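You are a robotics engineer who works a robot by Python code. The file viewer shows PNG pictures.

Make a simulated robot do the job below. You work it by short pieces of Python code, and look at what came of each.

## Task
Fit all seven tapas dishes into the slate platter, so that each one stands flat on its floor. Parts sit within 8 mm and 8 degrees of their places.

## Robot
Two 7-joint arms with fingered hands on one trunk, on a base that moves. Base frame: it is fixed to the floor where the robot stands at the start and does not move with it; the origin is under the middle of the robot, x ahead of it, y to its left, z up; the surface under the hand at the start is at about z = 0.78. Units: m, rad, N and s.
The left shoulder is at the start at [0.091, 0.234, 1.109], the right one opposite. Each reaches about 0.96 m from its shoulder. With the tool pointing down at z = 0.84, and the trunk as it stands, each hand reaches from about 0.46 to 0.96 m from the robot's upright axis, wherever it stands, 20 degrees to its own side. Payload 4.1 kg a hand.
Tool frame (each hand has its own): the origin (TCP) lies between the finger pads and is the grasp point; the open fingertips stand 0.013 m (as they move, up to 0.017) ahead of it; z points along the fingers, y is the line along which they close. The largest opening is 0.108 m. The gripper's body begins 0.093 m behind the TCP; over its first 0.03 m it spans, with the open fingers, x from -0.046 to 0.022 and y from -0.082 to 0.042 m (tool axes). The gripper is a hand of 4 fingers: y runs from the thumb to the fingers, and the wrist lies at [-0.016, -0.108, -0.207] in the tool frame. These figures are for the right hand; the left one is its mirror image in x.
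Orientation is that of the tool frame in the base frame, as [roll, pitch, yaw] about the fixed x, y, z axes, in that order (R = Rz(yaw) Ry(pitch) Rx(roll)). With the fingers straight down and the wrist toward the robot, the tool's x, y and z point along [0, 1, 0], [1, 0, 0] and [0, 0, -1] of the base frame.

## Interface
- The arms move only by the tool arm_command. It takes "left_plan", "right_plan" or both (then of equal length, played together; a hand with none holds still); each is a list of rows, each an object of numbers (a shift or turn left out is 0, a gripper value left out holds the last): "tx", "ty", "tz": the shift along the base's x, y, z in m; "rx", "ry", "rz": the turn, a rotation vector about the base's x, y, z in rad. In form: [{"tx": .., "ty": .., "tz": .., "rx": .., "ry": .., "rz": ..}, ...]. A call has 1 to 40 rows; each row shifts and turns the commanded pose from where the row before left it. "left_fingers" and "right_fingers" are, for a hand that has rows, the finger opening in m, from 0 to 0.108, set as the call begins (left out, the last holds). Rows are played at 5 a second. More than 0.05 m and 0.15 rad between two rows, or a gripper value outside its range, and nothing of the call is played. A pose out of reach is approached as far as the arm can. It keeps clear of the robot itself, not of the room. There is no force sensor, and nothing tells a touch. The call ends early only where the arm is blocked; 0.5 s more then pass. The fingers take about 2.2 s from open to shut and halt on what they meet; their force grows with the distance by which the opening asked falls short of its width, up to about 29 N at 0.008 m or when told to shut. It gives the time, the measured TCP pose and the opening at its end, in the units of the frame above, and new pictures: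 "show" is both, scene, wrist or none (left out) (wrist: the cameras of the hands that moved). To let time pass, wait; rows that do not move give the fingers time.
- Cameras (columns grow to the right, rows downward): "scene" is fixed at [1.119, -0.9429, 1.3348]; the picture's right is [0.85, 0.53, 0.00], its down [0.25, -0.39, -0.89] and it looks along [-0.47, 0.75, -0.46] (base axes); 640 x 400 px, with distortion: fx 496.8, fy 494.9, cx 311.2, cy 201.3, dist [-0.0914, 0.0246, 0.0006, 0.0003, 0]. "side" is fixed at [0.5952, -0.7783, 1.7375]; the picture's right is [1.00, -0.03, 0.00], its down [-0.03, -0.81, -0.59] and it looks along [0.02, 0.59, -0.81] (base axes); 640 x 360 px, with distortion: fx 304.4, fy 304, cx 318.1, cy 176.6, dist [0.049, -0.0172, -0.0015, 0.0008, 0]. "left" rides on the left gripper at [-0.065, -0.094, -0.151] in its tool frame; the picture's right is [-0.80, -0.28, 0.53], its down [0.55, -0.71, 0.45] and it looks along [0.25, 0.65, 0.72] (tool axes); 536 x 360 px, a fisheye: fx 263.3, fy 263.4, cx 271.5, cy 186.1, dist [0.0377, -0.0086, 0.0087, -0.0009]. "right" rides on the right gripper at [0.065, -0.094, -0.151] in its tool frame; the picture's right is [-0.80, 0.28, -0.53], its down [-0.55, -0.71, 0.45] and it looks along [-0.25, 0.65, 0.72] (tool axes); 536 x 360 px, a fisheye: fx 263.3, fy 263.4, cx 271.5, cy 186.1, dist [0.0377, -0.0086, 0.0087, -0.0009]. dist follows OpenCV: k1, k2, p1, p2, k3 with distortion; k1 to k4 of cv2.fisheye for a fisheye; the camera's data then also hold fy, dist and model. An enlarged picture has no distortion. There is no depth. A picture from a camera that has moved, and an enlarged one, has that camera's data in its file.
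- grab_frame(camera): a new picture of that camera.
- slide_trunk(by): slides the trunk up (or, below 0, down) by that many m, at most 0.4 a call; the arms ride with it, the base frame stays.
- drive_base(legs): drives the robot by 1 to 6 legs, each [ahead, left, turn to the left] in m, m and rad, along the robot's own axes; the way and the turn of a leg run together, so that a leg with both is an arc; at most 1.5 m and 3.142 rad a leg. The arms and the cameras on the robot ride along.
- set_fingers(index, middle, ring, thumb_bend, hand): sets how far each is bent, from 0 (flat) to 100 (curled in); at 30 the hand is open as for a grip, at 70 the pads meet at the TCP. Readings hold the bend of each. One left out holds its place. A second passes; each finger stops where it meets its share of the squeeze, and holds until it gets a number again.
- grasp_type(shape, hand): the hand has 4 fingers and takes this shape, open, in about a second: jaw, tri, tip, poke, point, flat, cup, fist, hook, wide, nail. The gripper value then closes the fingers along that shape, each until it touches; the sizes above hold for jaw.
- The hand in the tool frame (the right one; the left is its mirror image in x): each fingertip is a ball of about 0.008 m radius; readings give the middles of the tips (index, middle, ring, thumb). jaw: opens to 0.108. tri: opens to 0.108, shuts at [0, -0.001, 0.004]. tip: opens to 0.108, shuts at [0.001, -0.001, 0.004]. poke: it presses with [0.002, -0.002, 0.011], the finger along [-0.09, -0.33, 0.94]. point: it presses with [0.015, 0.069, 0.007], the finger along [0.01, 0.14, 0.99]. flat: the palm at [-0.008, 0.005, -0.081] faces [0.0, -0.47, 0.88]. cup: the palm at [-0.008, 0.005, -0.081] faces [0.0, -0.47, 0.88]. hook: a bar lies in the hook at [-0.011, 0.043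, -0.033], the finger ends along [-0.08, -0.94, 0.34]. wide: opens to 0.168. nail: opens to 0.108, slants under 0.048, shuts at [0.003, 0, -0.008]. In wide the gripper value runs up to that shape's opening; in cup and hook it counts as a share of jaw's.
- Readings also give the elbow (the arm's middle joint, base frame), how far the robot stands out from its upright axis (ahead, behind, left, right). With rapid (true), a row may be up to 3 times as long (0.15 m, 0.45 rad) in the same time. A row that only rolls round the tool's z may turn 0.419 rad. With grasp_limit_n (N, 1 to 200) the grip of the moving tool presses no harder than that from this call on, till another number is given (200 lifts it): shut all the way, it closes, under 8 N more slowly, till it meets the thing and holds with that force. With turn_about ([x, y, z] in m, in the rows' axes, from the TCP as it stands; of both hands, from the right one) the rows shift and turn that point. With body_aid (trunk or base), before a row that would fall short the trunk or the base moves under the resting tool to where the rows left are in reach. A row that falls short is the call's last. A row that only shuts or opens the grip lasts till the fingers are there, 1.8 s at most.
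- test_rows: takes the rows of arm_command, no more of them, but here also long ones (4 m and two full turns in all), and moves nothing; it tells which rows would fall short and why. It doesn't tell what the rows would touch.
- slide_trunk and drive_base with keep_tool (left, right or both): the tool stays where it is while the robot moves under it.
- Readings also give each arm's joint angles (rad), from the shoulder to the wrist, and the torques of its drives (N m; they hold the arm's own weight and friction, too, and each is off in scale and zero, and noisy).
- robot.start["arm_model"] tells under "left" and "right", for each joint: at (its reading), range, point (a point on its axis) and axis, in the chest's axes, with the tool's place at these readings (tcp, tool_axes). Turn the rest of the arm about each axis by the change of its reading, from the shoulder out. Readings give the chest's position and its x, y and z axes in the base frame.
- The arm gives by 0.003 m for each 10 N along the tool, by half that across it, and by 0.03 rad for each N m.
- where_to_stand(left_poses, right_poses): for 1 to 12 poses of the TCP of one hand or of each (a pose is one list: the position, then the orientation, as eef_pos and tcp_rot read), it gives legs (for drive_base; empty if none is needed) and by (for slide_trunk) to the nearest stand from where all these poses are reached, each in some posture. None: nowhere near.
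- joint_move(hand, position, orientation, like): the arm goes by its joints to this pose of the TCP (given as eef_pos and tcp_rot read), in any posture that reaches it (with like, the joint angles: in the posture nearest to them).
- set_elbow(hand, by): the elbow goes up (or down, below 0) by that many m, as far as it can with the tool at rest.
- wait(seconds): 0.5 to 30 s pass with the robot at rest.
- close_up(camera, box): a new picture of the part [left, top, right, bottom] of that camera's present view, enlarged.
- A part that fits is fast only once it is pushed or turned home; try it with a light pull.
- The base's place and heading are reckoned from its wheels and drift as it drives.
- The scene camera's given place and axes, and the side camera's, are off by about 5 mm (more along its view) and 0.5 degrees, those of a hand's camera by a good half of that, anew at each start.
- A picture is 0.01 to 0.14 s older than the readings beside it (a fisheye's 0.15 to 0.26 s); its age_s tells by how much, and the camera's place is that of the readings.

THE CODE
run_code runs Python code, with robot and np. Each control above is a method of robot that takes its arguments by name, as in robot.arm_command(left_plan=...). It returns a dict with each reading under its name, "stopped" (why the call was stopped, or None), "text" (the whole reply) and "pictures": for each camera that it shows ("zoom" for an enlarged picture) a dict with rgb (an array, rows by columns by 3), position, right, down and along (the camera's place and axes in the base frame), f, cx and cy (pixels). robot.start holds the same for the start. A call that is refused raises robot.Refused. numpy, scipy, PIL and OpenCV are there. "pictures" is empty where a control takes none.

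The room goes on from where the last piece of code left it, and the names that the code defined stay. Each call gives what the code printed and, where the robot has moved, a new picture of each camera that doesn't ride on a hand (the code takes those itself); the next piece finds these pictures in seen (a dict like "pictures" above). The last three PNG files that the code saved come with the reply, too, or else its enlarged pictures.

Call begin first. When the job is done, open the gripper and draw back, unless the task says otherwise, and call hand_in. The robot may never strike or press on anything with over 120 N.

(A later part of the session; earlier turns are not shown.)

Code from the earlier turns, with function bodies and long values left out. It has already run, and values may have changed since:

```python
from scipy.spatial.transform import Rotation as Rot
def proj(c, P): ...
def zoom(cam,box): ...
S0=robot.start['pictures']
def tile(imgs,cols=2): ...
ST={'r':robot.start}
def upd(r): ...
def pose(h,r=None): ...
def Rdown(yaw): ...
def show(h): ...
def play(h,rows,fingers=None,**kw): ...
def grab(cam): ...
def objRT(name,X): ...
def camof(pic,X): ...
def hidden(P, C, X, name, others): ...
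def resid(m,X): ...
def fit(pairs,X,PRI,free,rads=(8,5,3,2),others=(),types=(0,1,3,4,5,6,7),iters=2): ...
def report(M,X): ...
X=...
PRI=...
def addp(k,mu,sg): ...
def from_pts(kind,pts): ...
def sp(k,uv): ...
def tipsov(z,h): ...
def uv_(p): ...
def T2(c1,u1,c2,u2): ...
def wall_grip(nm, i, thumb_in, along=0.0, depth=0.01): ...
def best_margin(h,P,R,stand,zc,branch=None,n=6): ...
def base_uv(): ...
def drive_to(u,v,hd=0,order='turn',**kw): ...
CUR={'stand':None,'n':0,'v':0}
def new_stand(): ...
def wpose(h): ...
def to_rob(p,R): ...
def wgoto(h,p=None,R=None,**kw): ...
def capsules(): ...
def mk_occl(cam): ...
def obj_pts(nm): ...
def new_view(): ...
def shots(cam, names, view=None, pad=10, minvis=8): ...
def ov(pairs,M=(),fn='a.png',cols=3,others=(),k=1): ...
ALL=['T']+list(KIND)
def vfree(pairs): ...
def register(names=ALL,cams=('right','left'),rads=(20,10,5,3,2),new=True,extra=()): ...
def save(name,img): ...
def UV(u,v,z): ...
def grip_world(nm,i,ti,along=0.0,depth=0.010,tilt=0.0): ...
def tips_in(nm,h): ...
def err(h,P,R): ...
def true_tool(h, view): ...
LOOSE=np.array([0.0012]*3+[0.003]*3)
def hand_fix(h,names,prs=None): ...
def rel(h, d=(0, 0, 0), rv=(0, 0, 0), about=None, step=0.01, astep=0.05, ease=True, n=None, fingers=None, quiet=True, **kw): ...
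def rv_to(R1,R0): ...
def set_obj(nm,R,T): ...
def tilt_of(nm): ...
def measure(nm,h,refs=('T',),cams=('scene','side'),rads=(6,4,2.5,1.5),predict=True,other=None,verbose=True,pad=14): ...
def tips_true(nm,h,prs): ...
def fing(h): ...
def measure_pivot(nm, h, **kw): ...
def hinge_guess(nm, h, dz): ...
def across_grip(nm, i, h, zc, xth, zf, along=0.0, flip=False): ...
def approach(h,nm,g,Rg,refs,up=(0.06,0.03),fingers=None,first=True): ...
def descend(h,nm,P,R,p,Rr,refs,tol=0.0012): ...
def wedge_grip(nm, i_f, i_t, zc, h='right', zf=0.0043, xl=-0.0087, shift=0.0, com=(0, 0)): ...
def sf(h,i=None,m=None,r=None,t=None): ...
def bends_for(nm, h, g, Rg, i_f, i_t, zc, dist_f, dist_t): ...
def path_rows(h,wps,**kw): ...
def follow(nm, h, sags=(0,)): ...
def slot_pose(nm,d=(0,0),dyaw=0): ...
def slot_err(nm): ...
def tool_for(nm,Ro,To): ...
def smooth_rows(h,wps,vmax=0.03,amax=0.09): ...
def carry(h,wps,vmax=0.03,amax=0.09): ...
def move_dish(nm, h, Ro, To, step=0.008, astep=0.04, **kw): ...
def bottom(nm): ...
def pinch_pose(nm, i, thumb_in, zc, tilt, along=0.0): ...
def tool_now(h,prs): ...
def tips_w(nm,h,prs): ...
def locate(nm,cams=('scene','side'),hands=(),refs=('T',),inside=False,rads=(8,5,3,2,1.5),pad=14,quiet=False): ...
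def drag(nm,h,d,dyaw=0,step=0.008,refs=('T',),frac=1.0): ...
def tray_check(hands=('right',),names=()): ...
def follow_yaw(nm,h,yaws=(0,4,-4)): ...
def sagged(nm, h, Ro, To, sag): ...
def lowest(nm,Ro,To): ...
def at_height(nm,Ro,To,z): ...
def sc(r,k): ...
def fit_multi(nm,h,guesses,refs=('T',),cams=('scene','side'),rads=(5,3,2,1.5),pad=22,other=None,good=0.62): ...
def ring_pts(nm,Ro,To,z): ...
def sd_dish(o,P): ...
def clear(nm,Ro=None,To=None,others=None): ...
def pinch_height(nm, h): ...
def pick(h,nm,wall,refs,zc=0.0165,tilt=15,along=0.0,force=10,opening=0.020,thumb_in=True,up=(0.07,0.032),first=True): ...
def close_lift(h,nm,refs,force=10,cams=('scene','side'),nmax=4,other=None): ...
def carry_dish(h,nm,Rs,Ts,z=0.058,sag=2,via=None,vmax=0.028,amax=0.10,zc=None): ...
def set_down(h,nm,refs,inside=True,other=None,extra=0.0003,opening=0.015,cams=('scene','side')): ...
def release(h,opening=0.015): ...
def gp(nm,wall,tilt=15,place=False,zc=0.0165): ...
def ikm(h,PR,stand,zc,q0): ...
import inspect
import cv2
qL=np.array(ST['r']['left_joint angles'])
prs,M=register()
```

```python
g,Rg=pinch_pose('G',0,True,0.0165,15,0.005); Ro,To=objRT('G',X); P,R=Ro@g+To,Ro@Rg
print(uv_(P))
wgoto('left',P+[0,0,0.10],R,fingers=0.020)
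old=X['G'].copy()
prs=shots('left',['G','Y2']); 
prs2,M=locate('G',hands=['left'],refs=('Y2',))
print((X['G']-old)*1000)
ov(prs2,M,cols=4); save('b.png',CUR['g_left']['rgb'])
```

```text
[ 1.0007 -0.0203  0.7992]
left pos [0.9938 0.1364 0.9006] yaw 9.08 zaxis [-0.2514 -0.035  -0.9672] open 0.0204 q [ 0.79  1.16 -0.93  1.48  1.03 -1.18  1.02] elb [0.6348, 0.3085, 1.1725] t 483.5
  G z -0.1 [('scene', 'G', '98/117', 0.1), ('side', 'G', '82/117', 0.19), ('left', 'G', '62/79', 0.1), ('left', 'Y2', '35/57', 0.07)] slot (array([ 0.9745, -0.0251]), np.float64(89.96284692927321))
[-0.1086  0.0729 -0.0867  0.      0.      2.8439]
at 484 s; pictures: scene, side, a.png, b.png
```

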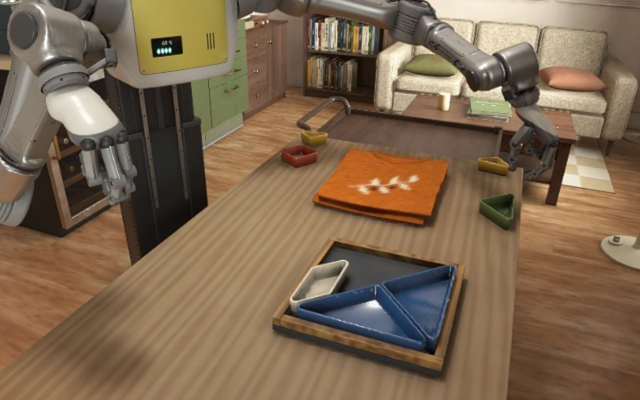

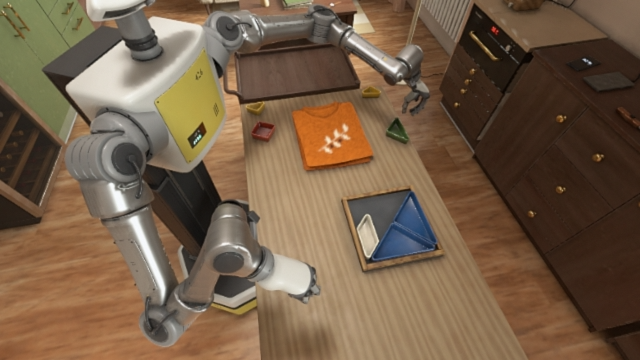

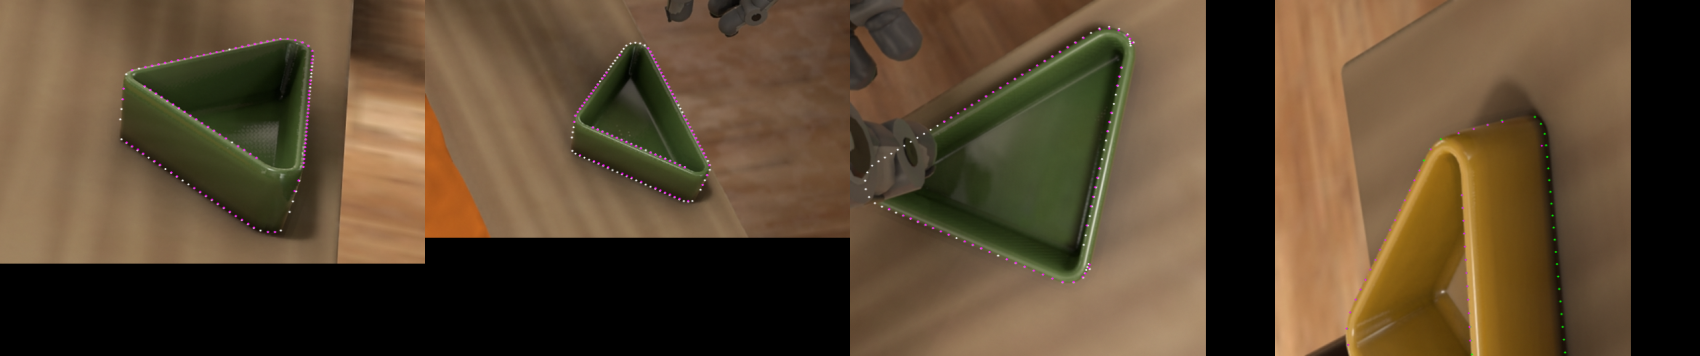

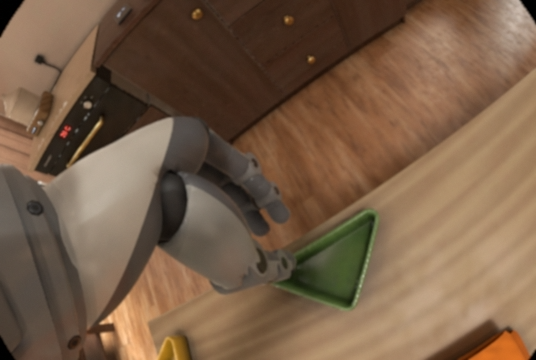

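```python
out=pick('left','G',0,('Y2',),zc=0.017,tilt=15,along=0.005,up=(0.07,0.032))
prs,M=out
z=shots('scene',['G'],pad=40)+shots('side',['G'],pad=40)
ov(prs+z,M,cols=4); fing('left')
```

```text
left pos [0.9869 0.1411 0.8714] yaw 9.35 zaxis [-0.2564 -0.0464 -0.9655] open 0.0202 q [ 0.75  1.14 -0.93  1.46  1.   -1.14  1.03] elb [0.6314, 0.3081, 1.1586] t 484.2
  hand fix mm [-2.5496 -0.0284 -0.2248] deg [ 0.017   0.1739 -0.0473] [('G', 45, 0.1)]
  hand fix mm [-4.0107  0.2411  4.9763] deg [ 0.2859  0.2352 -0.0267] [('G', 52, 0.31), ('Y2', 25, 0.05)]
  left to go [  1.4319   2.2108 -40.9921] [-0.051  -0.0259 -0.0436]
  hand fix mm [-4.8876 -0.149   3.3565] deg [ 0.1871  0.2373 -0.097 ] [('G', 47, 0.32), ('Y2', 22, 0.08)]
  off [-1.414  -0.9326 -1.2316] [-0.001   0.0945  0.0305]
  tips [[-6.0, -40.9, 10.8], [14.2, -40.1, 11.4], [31.9, -33.0, 80.0], [4.8, -6.5, 21.8]]
left pos [0.9928 0.138  0.7987] yaw 9.42 zaxis [-0.2508 -0.0448 -0.967 ] open 0.0202 q [ 0.71  1.02 -0.96  1.3   0.93 -1.02  1.01] elb [0.6348, 0.2818, 1.1168] t 487.6
  open 0.0202 d_idx 36.1 d_mid 35.2 [[-0.0103, 0.0181, 0.0042], [0.0099, 0.0172, 0.0038], [0.0005, -0.018, 0.0026]] [63.0, 63.0, 95.0, 63.0]
at 488 s; pictures: scene, side, a.png
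```

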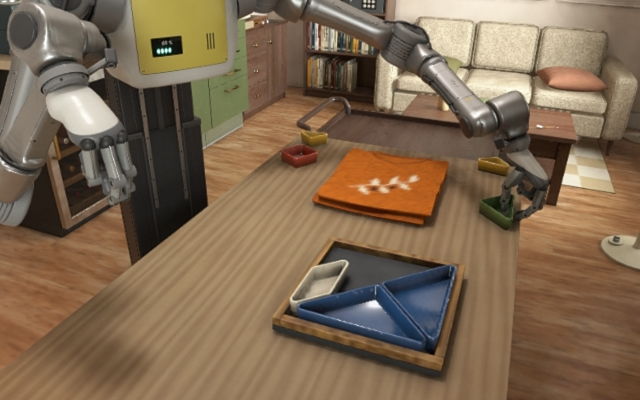

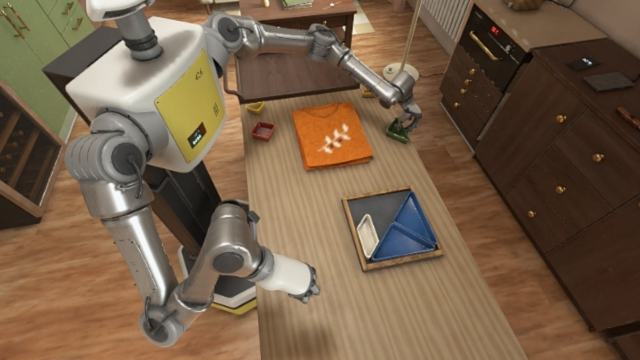

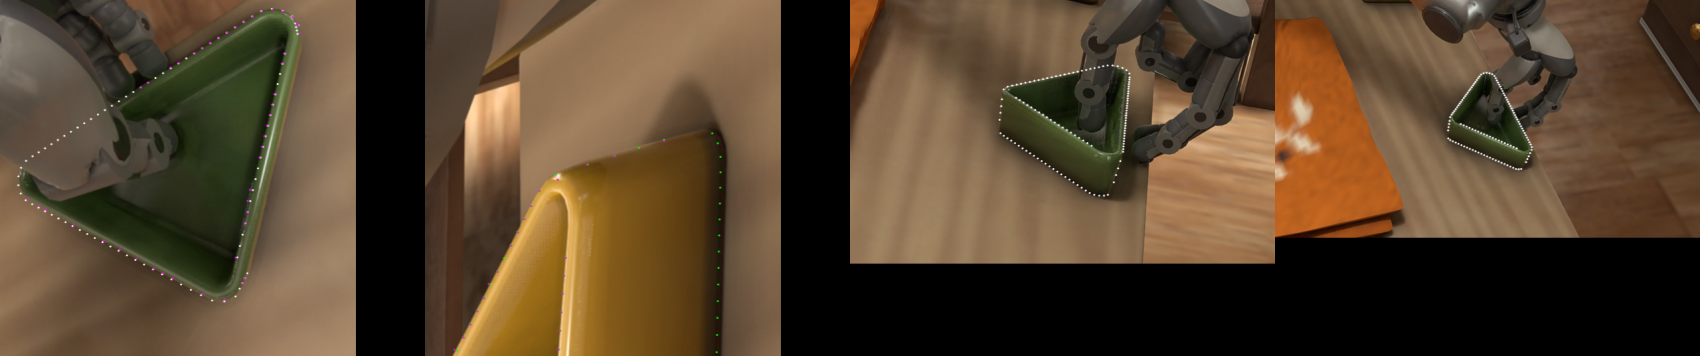

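```python
p,Rr,prs,M=hand_fix('left',['G']); print(tips_true('G','left',prs).tolist())
g,Rg=pinch_pose('G',0,True,0.017,15,0.005); Ro,To=objRT('G',X); P,R=Ro@g+To,Ro@Rg
print('off',(p-P)*1000,np.degrees(rv_to(Rr,R)))
ov(prs,M,cols=1,k=1)
```

```text
hand fix mm [-3.5366 -0.5818 -0.8181] deg [-0.0281  0.1672  0.0375] [('G', 36, 0.14)]
[[-6.6, -42.2, 6.7], [13.6, -41.4, 7.2], [31.5, -34.2, 75.7], [4.1, -7.7, 17.6]]
off [-0.063  -1.3654 -4.7062] [-0.2161  0.0244  0.1652]
at 488 s; pictures: a.png
```

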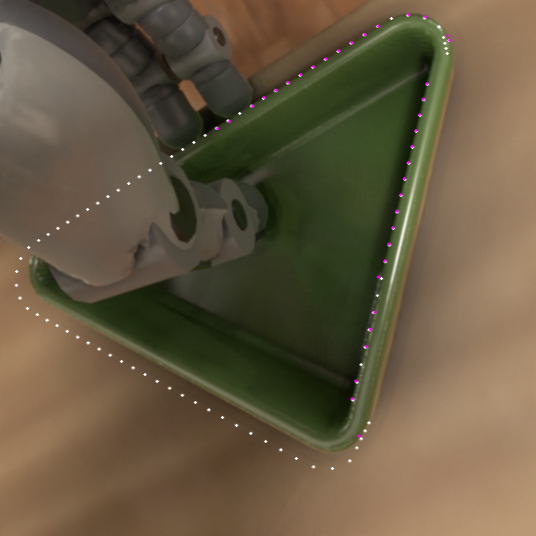

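```python
def hand_fix2(h,names,prs=None,rads=(10,7,5,3,2,1.5)):
    prs=prs or shots(h,names,pad=20); v=prs[0][0]['view']; PRI[v]=(np.zeros(6),LOOSE); X[v][:]=0
    fit(prs,X,PRI,[v],rads=rads[:-2],others=ALL)
    M,sd=fit(prs,X,PRI,[v],rads=rads[-2:],others=ALL,types=range(8))
    p,R=true_tool(h,v); p0,R0=wpose(h)
    print('  hand fix mm',(p-p0)*1000,'deg',np.degrees(Rot.from_matrix(R@R0.T).as_rotvec()),[(m['name'],len(m['idx']),m['nvis'],round(float(np.median(np.abs(resid(m,X)/m['ppm']))),2)) for m in M])
    return p,R,prs,M
print(LOOSE)
p,Rr,prs,M=hand_fix2('left',['G']); print(tips_true('G','left',prs).tolist())
print('off',(p-P)*1000,np.degrees(rv_to(Rr,R)))
ov(prs,M,cols=1,k=1)
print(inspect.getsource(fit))
```

```text
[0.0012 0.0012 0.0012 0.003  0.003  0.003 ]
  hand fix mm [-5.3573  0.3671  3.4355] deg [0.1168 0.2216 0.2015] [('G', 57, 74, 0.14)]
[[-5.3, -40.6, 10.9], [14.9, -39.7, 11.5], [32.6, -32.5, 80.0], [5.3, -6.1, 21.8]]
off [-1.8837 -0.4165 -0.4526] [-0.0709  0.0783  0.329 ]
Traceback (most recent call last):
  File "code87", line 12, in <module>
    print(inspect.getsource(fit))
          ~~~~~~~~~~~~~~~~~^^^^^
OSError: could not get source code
at 488 s; pictures: a.png
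```

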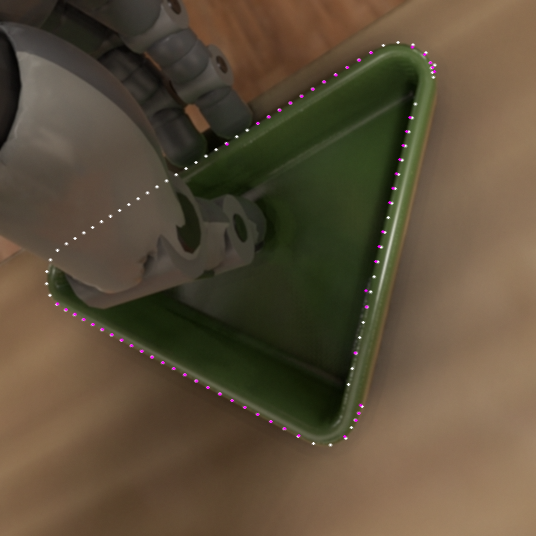

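```python
def draw_tips(h,v,cams=('scene','side'),half=0.06,fn='b.png',nm=None):
    pt,Rt=true_tool(h,v); T=np.array(ST['r'][h+'_fingertips'])@Rt.T+pt; ims=[]
    for c in cams:
        g=dict(S0[c]); g['cam']=c; cc=camof(g,X); uv=proj(cc,np.array([pt+[0,0,0.01]]))[0]; w=half*cc['f']/np.linalg.norm(pt-cc['position']) if 'f' in cc else 30
        z=dict(zoom(c,[uv[0]-w*1.5,uv[1]-w,uv[0]+w*1.5,uv[1]+w])); z['cam']=c; cz=camof(z,X); im=np.ascontiguousarray(z['rgb']).copy(); k=1.5
        im=cv2.resize(im,None,fx=k,fy=k,interpolation=cv2.INTER_CUBIC)
        for t in T:
            q=proj(cz,np.array([t,t+0.008*cz['right']])); cv2.circle(im,tuple(int(round((a+0.5)*k-0.5)) for a in q[0]),int(round(np.linalg.norm(q[1]-q[0])*k)),(255,255,0),1,cv2.LINE_AA)
        ims.append(im)
    save(fn,tile(ims,2))
draw_tips('left',prs[0][0]['view'])
```

```text
at 488 s; pictures: b.png
```

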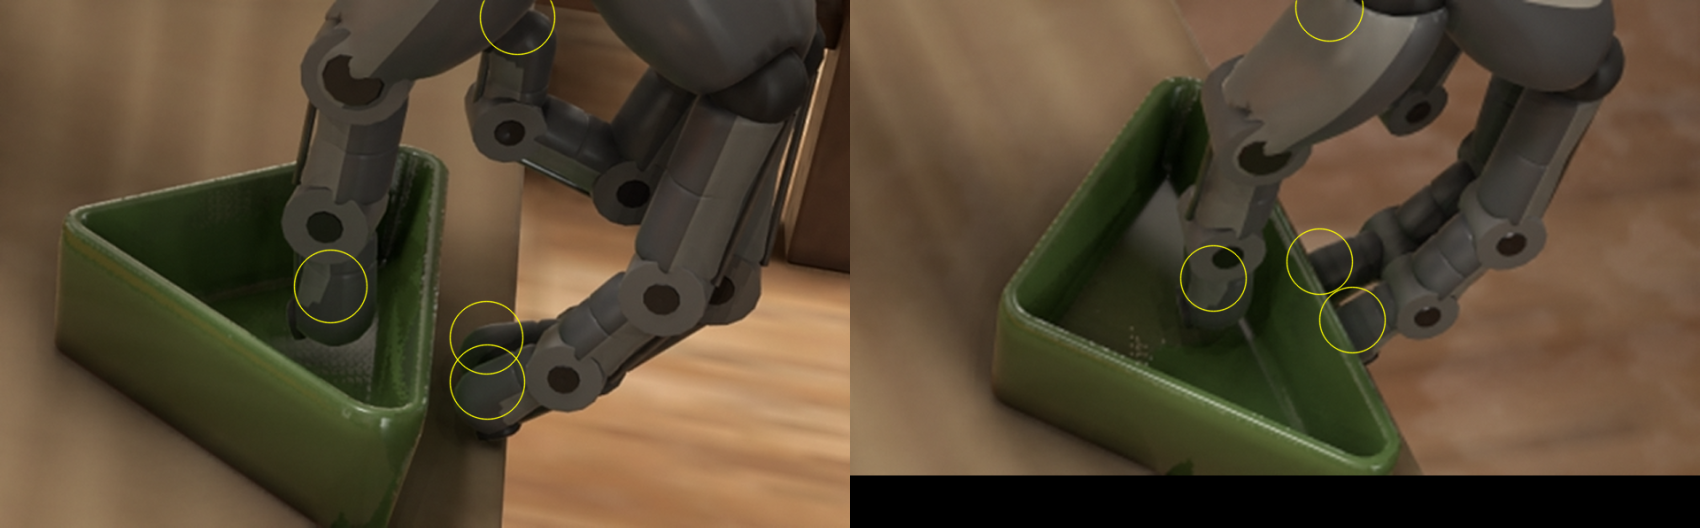

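```python
rel('left',[0,0,0.003],step=0.003); show('left')
print([k for k in X if not k.startswith('w')])
for k in X:
    if k in ('left','right','scene','side','cl','cr','mount_left','mount_right') or 'left' in k or 'right' in k: print(k,np.round(X[k]*1000,2),PRI.get(k))
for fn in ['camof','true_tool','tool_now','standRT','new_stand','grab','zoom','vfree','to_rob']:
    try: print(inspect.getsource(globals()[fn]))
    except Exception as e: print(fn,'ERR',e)
```

```text
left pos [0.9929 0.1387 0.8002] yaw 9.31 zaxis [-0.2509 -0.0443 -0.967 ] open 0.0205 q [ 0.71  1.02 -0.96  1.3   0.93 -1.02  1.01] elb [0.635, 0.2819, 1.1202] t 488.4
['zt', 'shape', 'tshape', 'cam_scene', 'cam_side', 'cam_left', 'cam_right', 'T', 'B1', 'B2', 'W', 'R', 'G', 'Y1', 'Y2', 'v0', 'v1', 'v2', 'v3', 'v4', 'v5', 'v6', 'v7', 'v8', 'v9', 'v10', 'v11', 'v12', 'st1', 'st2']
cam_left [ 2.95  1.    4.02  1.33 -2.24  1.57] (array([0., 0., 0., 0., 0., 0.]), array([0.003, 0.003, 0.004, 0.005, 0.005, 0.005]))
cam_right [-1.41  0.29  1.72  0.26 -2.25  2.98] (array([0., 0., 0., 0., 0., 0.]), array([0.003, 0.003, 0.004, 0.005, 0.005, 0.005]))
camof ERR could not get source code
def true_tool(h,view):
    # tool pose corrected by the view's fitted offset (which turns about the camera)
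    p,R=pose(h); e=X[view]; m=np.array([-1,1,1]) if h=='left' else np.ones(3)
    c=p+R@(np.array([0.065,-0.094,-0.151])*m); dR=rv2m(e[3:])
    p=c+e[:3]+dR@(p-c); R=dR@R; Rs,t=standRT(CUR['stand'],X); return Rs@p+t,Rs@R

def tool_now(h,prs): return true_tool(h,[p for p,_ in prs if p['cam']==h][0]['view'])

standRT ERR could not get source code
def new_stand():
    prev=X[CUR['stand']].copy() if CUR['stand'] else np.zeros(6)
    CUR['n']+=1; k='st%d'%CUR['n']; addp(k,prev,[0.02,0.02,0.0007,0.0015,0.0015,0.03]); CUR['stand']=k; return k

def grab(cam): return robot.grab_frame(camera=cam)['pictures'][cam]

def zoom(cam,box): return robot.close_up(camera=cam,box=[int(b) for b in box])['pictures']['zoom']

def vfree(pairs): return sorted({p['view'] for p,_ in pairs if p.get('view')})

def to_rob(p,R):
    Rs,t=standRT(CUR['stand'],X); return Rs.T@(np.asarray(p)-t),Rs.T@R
at 488 s; pictures: scene, side
```

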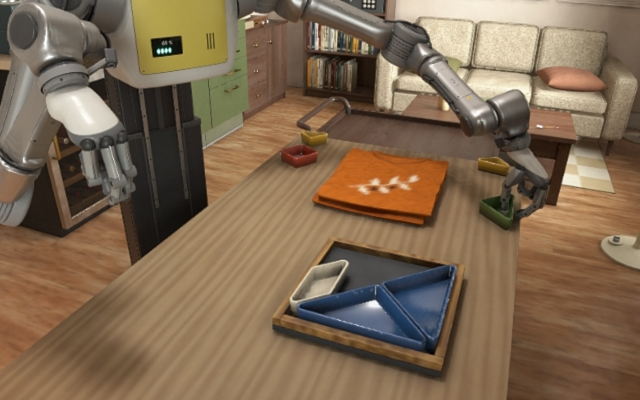

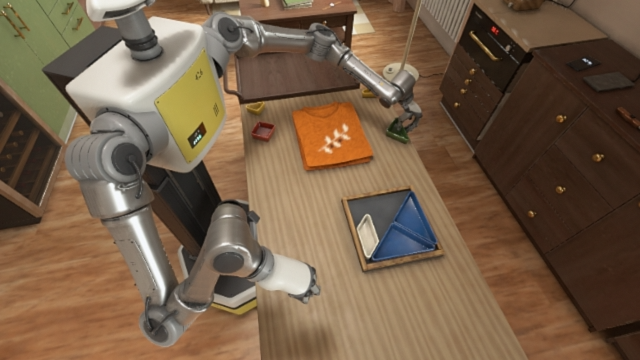

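```python
play('right',[{}]*2,fingers=0.020); upd(robot.wait(seconds=0.5)); fing('right'); fing('left')
MIR=np.diag([-1.,1,1])
def hand_view(h,f=900,W=900,H=800,aim=(0.0,-0.02,-0.04)):
    # the wrist camera's sight of its own hand, redrawn in a virtual pinhole given in the right hand's tool axes
    g=grab(h); p,R=pose(h); m=MIR if h=='left' else np.eye(3)
    c0=np.array([0.065,-0.094,-0.151]); al=np.array(aim)-c0; al/=np.linalg.norm(al); ri=np.cross([-0.55,-0.71,0.45],al); ri/=np.linalg.norm(ri); dn=np.cross(al,ri)
    xx,yy=np.meshgrid(np.arange(W)-W/2,np.arange(H)-H/2); D=(al+xx[...,None]/f*ri+yy[...,None]/f*dn)@m@R.T
    out=np.zeros((H,W,3),np.uint8)
    xs=[(130,330),(230,430)] if h=='right' else [(100,300),(200,400)]
    boxes=[[0,0,536,360]]+[[x0,y0,x0+180,y0+120] for x0 in ((180,320) if h=='right' else (40,180)) for y0 in (100,195)]
    for b in boxes:
        z=zoom(h,b); d=D@np.array(z['along']); u=z['cx']+z['f']*(D@np.array(z['right']))/d; v=z['cy']+z['f']*(D@np.array(z['down']))/d
        hh,ww=z['rgb'].shape[:2]; ok=(d>0)&(u>1)&(u<ww-2)&(v>1)&(v<hh-2); im=cv2.remap(z['rgb'],u.astype('f'),v.astype('f'),cv2.INTER_CUBIC); out[ok]=im[ok]
    return out,dict(c=c0,al=al,ri=ri,dn=dn,f=f,W=W,H=H),(np.array(g['position'])-p)@R
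HL,VC,cl=hand_view('left'); HR,_,cr=hand_view('right'); print(cl,cr)
save('a.png',np.hstack([HL,HR]))
```

```text
open 0.0175 d_idx 36.9 d_mid 37.0 [[0.0087, 0.0176, 0.0054], [-0.0101, 0.0177, 0.0054], [-0.0009, -0.0193, 0.0029]] [62.0, 62.0, 95.0, 64.0]
  open 0.0206 d_idx 36.1 d_mid 35.2 [[-0.0103, 0.0181, 0.0042], [0.0099, 0.0172, 0.0038], [0.0005, -0.018, 0.0026]] [63.0, 63.0, 95.0, 63.0]
[-0.0643 -0.0932 -0.151 ] [ 0.0647 -0.0928 -0.1515]
at 490 s; pictures: scene, side, a.png
```

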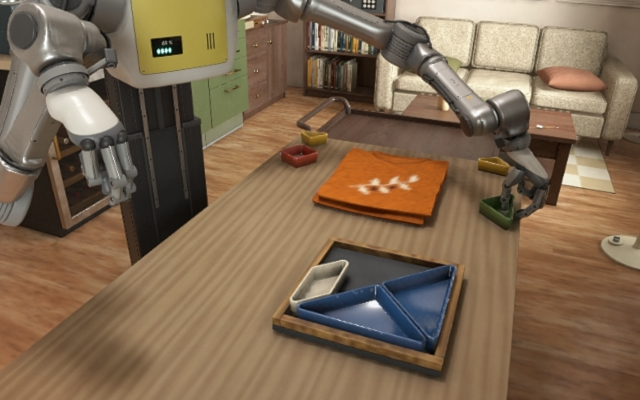

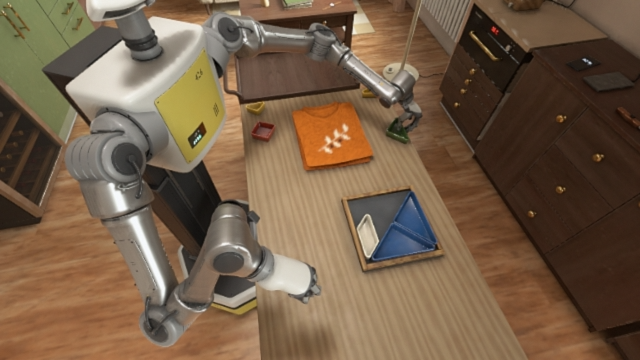

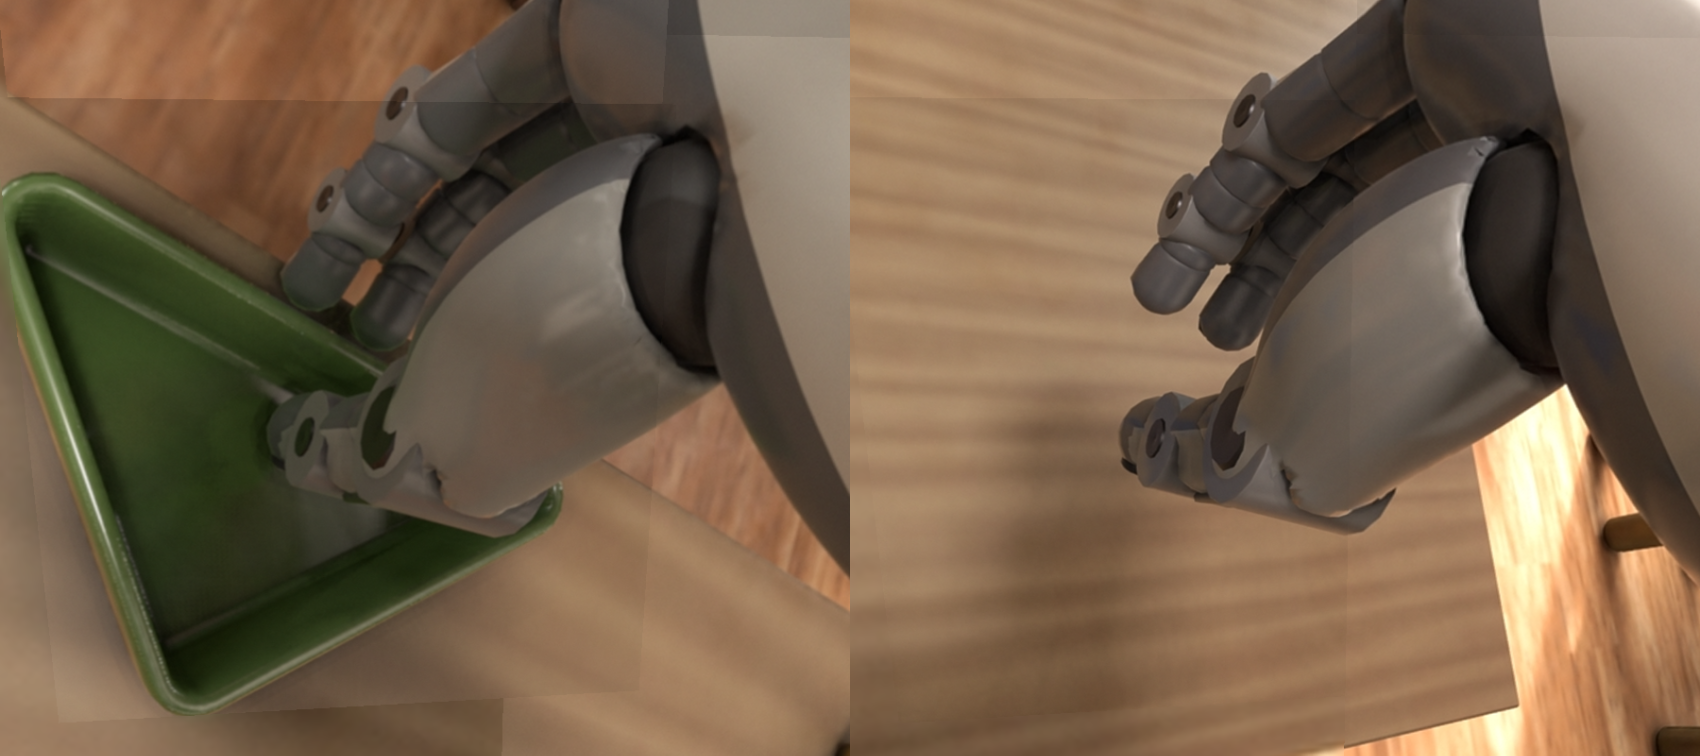

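```python
p,Rr,prsR,M=hand_fix2('right',['T','B1','B2','W'])
draw_tips('right',prsR[0][0]['view'],fn='a.png')
p,Rr,prs,M=hand_fix2('left',['G']); print(tips_true('G','left',prs).tolist())
draw_tips('left',prs[0][0]['view'],fn='b.png')
```

```text
hand fix mm [-3.1831 -0.6223  0.9443] deg [-0.0134 -0.1356 -0.0483] [('T', 85, 119, 0.64), ('B1', 64, 77, 0.13), ('B2', 89, 117, 0.2), ('W', 82, 87, 0.06)]
  hand fix mm [-3.3616 -0.1808  3.394 ] deg [0.0673 0.1309 0.1665] [('G', 60, 74, 0.13)]
[[-5.4, -42.6, 12.3], [14.8, -41.7, 12.9], [32.6, -34.5, 81.3], [5.3, -8.1, 23.2]]
at 490 s; pictures: a.png, b.png
```

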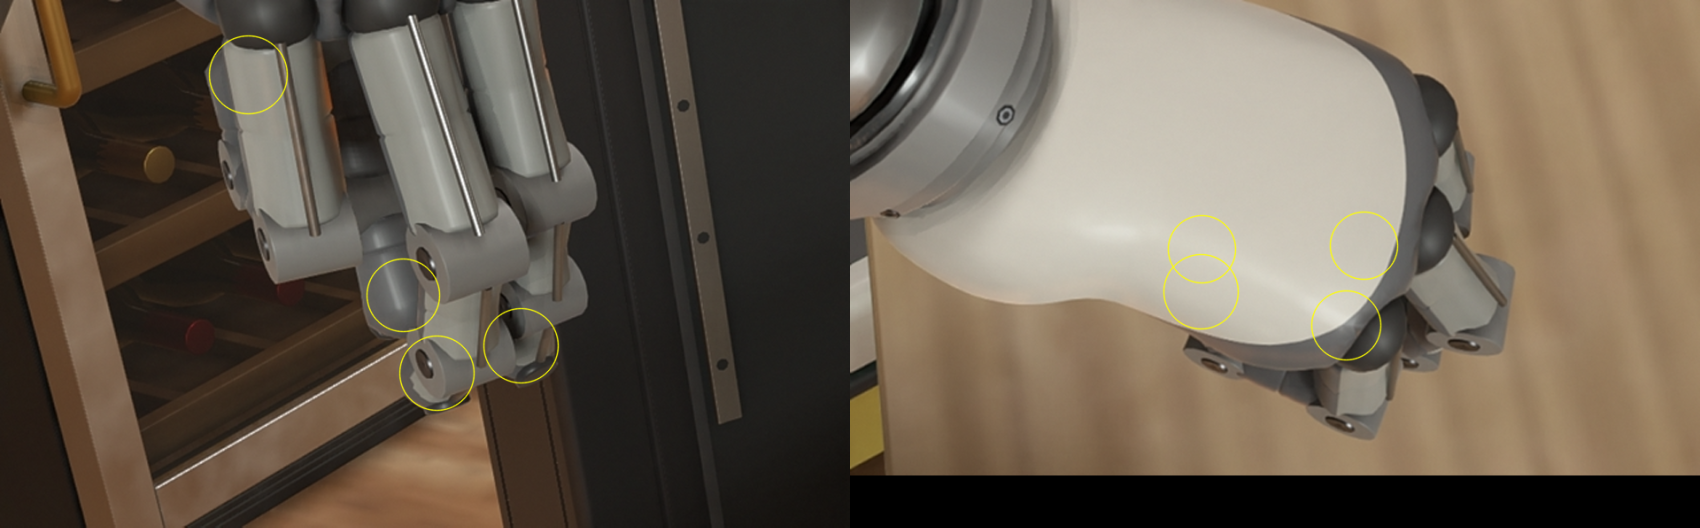

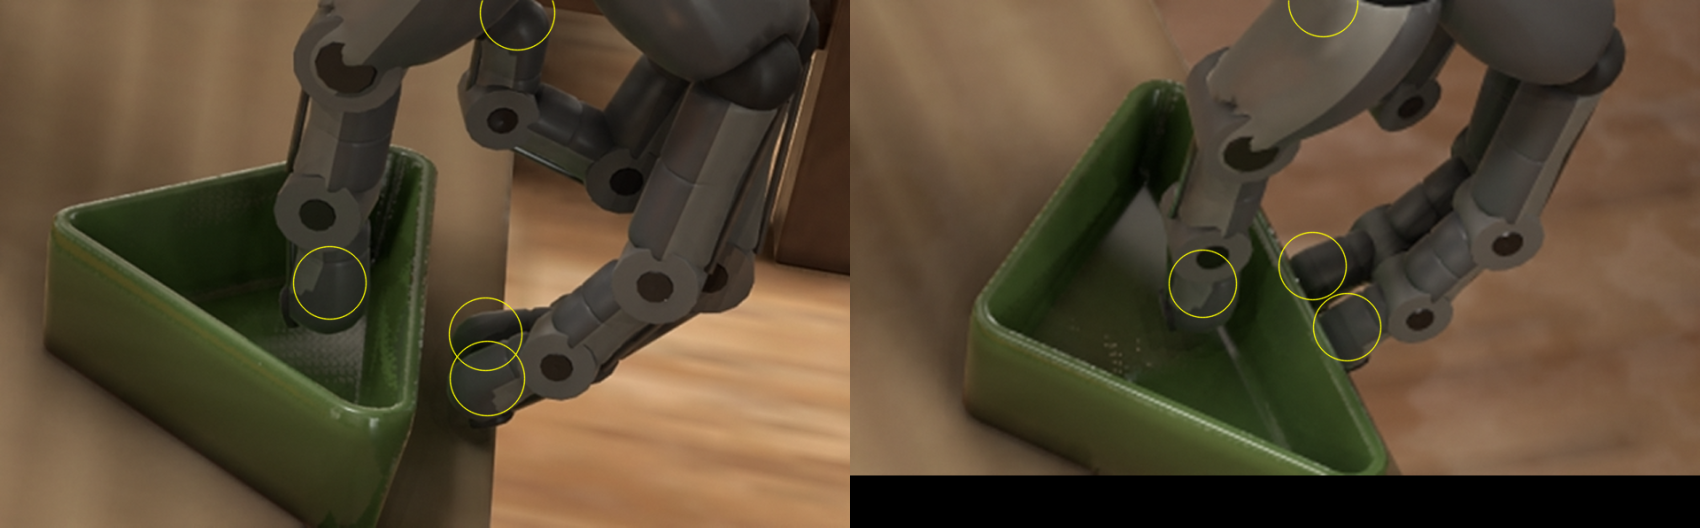

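```python
def cam_in_tool(h):
    g=dict(grab(h)); g['cam']=h; c=camof(g,X); p,R=pose(h)
    A0=np.stack([g['right'],g['down'],g['along']],1); A1=np.stack([c['right'],c['down'],c['along']],1)
    return (np.array(c['position'])-g['position'])@A0*1000, Rot.from_matrix(A0.T@A1).as_rotvec()*1000
print(cam_in_tool('left'),cam_in_tool('right'))
```

```text
(array([2.952 , 0.995 , 4.0163]), array([ 1.3269, -2.2378,  1.5666])) (array([-1.4106,  0.2879,  1.7205]), array([ 0.2625, -2.245 ,  2.9821]))
at 490 s; pictures: none, as the robot has not moved
```

```python
X['cam_left'][:3]=[0.0029,0.0006,0.0026]; X['cam_left'][4]=-0.0035
p,Rr,prs,M=hand_fix2('left',['G']); print(tips_true('G','left',prs).tolist())
print('off',(p-P)*1000,np.degrees(rv_to(Rr,R)))
```

```text
hand fix mm [-3.1999 -0.2299  2.5444] deg [0.0582 0.1372 0.1015] [('G', 60, 74, 0.13)]
[[-5.5, -42.7, 11.5], [14.7, -41.9, 12.0], [32.5, -34.7, 80.5], [5.2, -8.2, 22.3]]
off [ 0.268  -0.2121  0.0555] [-0.1303 -0.0057  0.1144]
at 490 s; pictures: 1464_zoom.png
```

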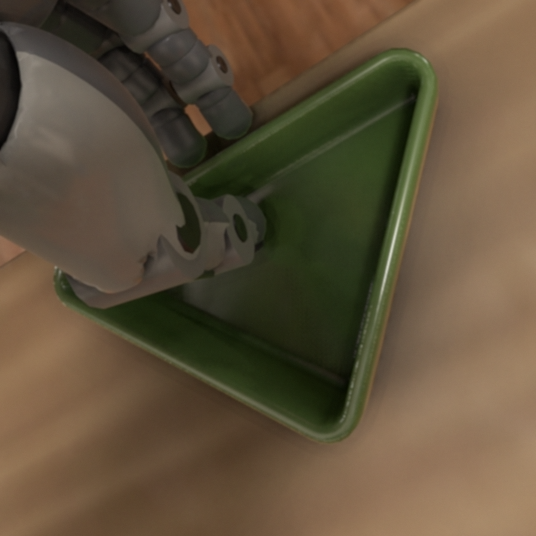

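```python
def absorb(h,p):
    p0,_=wpose(h); X[CUR['stand']][:3]+=p-p0; print('  absorbed',(p-p0)*1000,'rest',(p-wpose(h)[0])*1000)
ST2=X['st2'].copy()
absorb('left',p)
prs,M=close_lift('left','G',('Y2',),force=10)
ov(prs,M,cols=4)
```

```text
absorbed [-3.1999 -0.2299  2.5444] rest [0. 0. 0.]
  open 0.0026 d_idx 15.8 d_mid 16.2 [[-0.0083, 0.0069, 0.0037], [0.0093, 0.0073, 0.0032], [-0.0011, -0.0089, 0.0031]] [70.0, 70.0, 100.0, 69.0]
  t=492.8 fit 165/276 tilt about dish x,y (deg) [0.09 0.47]; bottom height mm -0.3..0.8 tips [[-3.5, -31.4, 15.0], [14.1, -31.8, 15.5], [3.7, -16.2, 19.7]] sd [0.2 0.4 0.3 3.9 7.  2.8]
  t=494.2 fit 159/265 tilt about dish x,y (deg) [-1.64 -1.3 ]; bottom height mm 4.4..7.9 tips [[-2.5, -31.5, 14.3], [15.1, -31.9, 14.2], [4.7, -16.5, 19.2]] sd [0.2 0.4 0.3 4.4 8.1 3.5]
  open 0.0025 d_idx 15.8 d_mid 16.2 [[-0.0083, 0.0069, 0.0037], [0.0093, 0.0073, 0.0032], [-0.0011, -0.0089, 0.0031]] [70.0, 70.0, 100.0, 69.0]
at 494 s; pictures: scene, side, a.png
```

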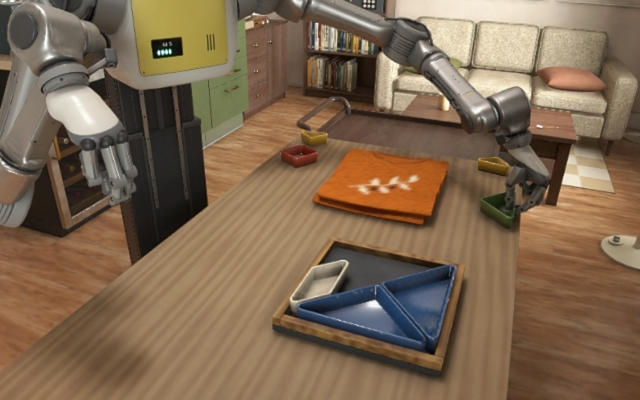

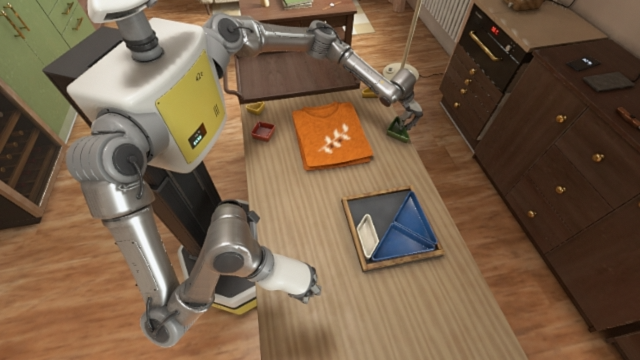

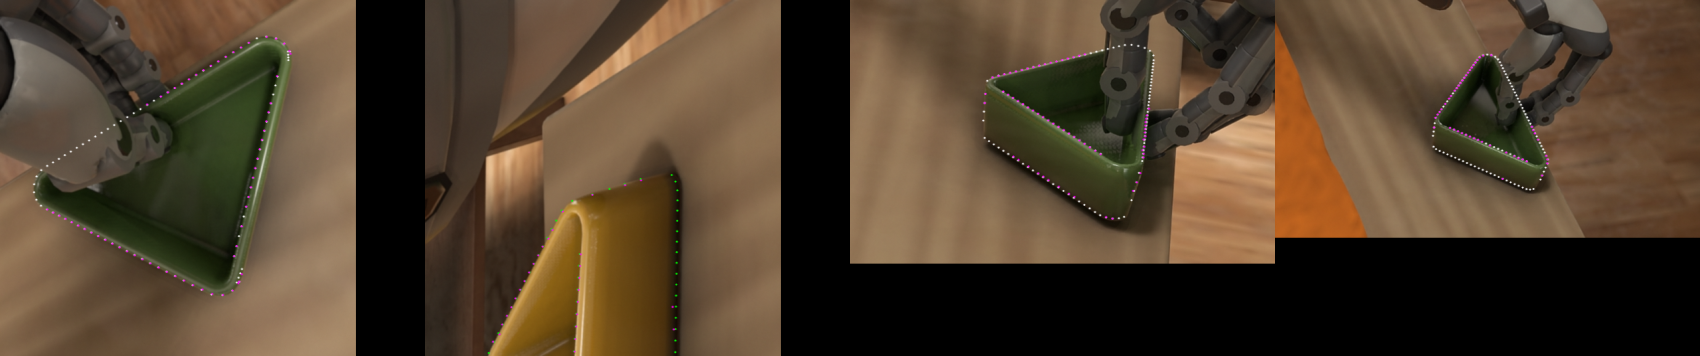

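```python
Rs,Ts=slot_pose('G',(0,0))
ok=carry_dish('left','G',Rs,Ts,z=0.066,sag=1,via=[(UV(0.94,-0.21,0),-22)],vmax=0.025)
print(ok)
if ok:
    X['st2'][:]=ST2
    p,Rr,prs,M=hand_fix2('left',['T','B1','B2','W']); absorb('left',p)
    prs,M=fit_multi('G','left',follow('G','left',(0,3,6)),refs=('T','B2','B1'),rads=(8,5,3,2,1.5),other='right')
    print(slot_err('G'),clear('G')); fing('left')
    ov(prs,M,cols=5)
```

```text
left pos [ 0.7846 -0.2582  0.8664] yaw -35.78 zaxis [-0.2256  0.1357 -0.9647] open 0.0033 q [ 0.95  0.65 -1.18  1.84  0.79 -1.34  1.06] elb [0.6876, 0.1271, 1.095] t 501.7
True
  hand fix mm [-2.0464  1.2224  1.5796] deg [-0.0045 -0.1729 -0.0009] [('T', 13, 26, 0.08), ('B1', 52, 100, 0.18), ('B2', 27, 42, 0.07), ('W', 69, 90, 0.05)]
  absorbed [-2.0464  1.2224  1.5796] rest [0. 0. 0.]
  t=501.7 fit 217/295 tilt about dish x,y (deg) [-1.85 -0.46]; bottom height mm 63.8..66.7 tips [[-4.9, -31.2, 14.9], [14.8, -31.7, 14.7], [4.7, -14.1, 20.5]] sd [0.2 0.2 0.2 4.1 5.2 2.7]
[ 0.3677 -0.4061 51.7527  0.2892] {'B2': (91.0, 90.1), 'B1': (90.8, 89.8), 'W': (4.2, 3.2), 'near': (4.1, 2.9), 'left': (4.0, 2.9)}
  open 0.0033 d_idx 18.1 d_mid 18.5 [[-0.0104, 0.0069, 0.0037], [0.0093, 0.0073, 0.0032], [-0.0009, -0.0112, 0.0031]] [70.0, 70.0, 100.0, 68.0]
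at 502 s; pictures: scene, side, a.png
```

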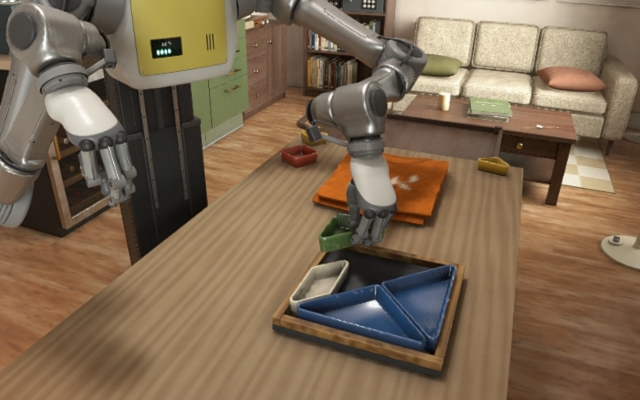

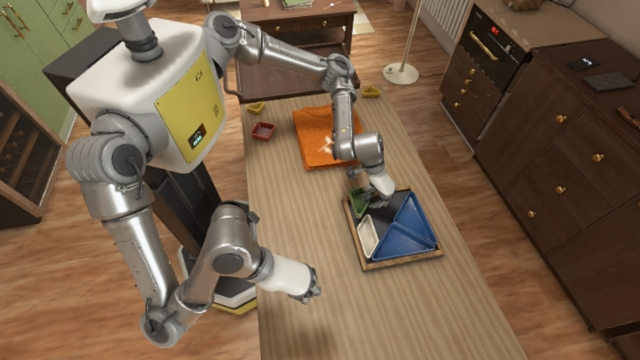

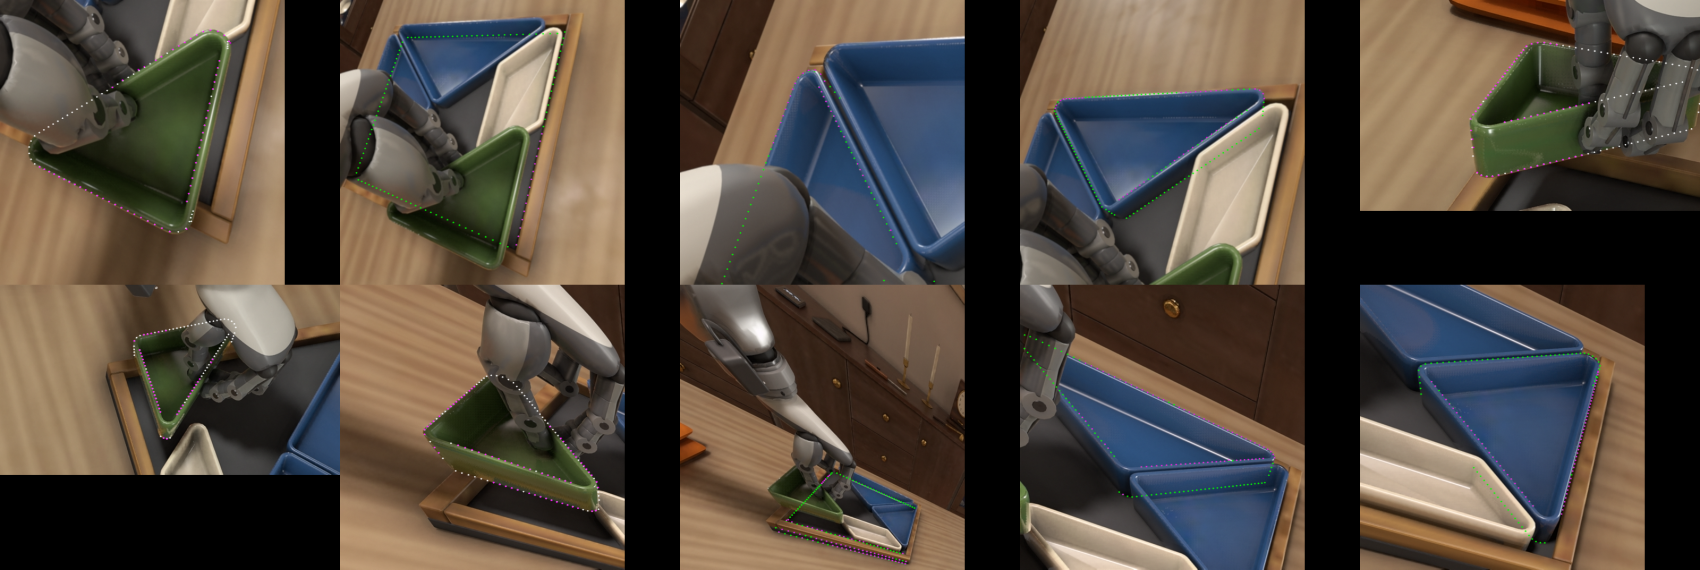

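```python
Rs,Ts=slot_pose('G',(0,0))
Ro,To=at_height('G',*sagged('G','left',Rs,Ts,1.0),0.036)
move_dish('G','left',Ro,To,step=0.007); upd(robot.wait(seconds=0.5))
prs,M=fit_multi('G','left',follow('G','left',(0,2)),refs=('T','B2','B1'),other='right')
print(slot_err('G'),clear('G')); fing('left')
pt,Rt=tool_now('left',prs); T=np.array(ST['r']['left_fingertips'])@Rt.T+pt; print('tips to W',sd_dish('W',T)*1000)
z=shots('scene',['G'],pad=30)+shots('side',['G'],pad=30)
save('a.png',tile([z[0][0]['rgb'],z[1][0]['rgb']],2))
```

```text
t=504.1 fit 179/274 tilt about dish x,y (deg) [-1.4  -0.43]; bottom height mm 34.3..36.6 tips [[-5.7, -32.2, 16.0], [14.0, -32.6, 15.6], [3.9, -15.0, 21.6]] sd [0.2 0.2 0.2 4.7 5.6 2.8]
[ 1.4461 -0.1748 21.8944  0.1925] {'B2': (90.3, 89.2), 'B1': (90.3, 89.1), 'W': (3.6, 2.5), 'near': (5.2, 4.1), 'left': (3.9, 2.9)}
  open 0.0032 d_idx 18.1 d_mid 18.5 [[-0.0104, 0.0069, 0.0037], [0.0093, 0.0073, 0.0032], [-0.0009, -0.0112, 0.0031]] [70.0, 70.0, 100.0, 68.0]
tips to W [16.1796 35.406  55.496  32.4466]
at 504 s; pictures: scene, side, a.png
```

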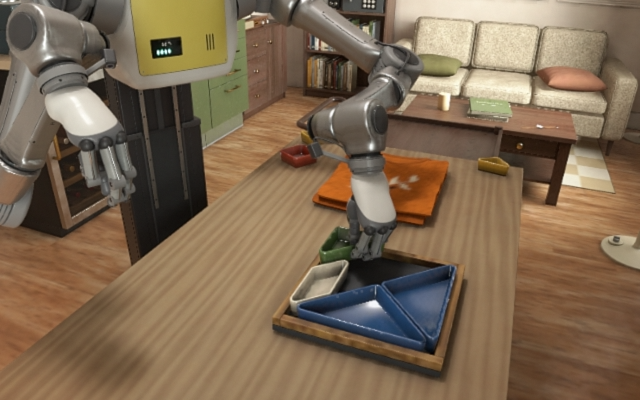

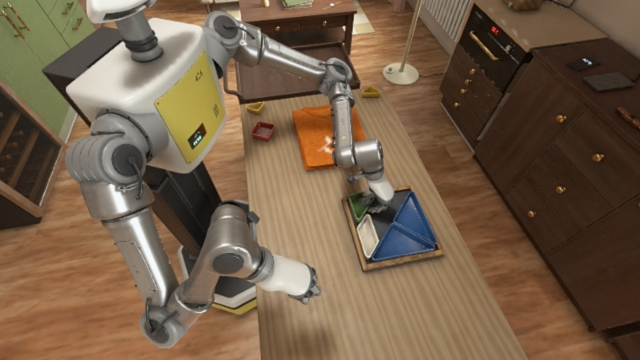

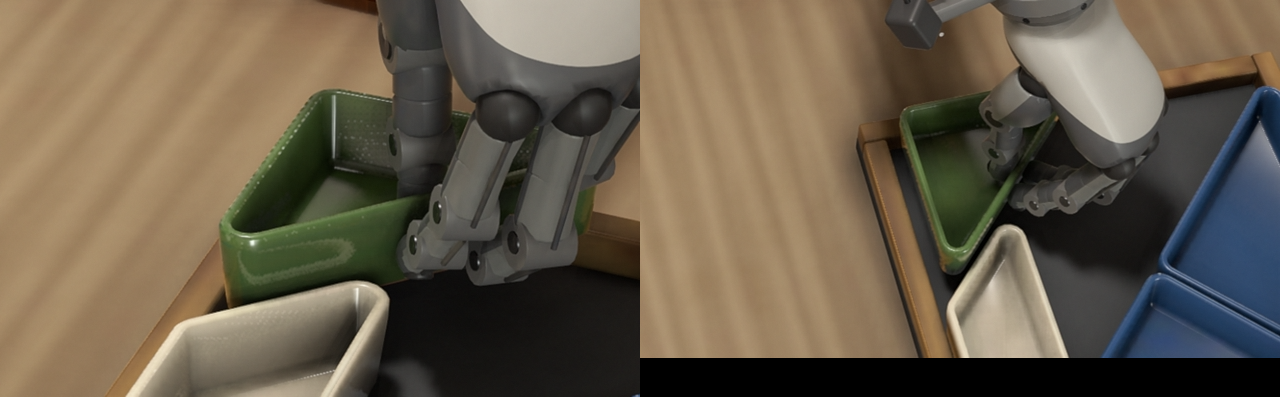

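```python
Rs,Ts=slot_pose('G',(-0.0003,0.0003))
Ro,To=at_height('G',*sagged('G','left',Rs,Ts,0.7),0.0185)
move_dish('G','left',Ro,To,step=0.005); upd(robot.wait(seconds=0.5))
prs,M=fit_multi('G','left',follow('G','left',(0,2)),refs=('T','B2','B1'),other='right')
print(slot_err('G'),clear('G')); fing('left')
ov([p for p in prs if p[1]=='G'],M,cols=4)
```

```text
t=506.3 fit 192/245 tilt about dish x,y (deg) [-0.11  0.13]; bottom height mm 19.7..20.1 tips [[-3.8, -30.4, 15.6], [15.9, -31.0, 15.2], [6.6, -14.6, 22.3]] sd [0.2 0.2 0.2 4.7 5.1 2.6]
[-0.1666  0.1198  6.2308  0.4042] {'B2': (91.7, 90.0), 'B1': (91.4, 89.5), 'W': (4.8, 3.0), 'near': (3.5, 2.7), 'left': (3.4, 2.5)}
  open 0.0038 d_idx 17.2 d_mid 17.6 [[-0.0104, 0.0069, 0.0037], [0.0093, 0.0073, 0.0032], [-0.0003, -0.0103, 0.0015]] [70.0, 70.0, 100.0, 68.0]
at 506 s; pictures: scene, side, a.png
```

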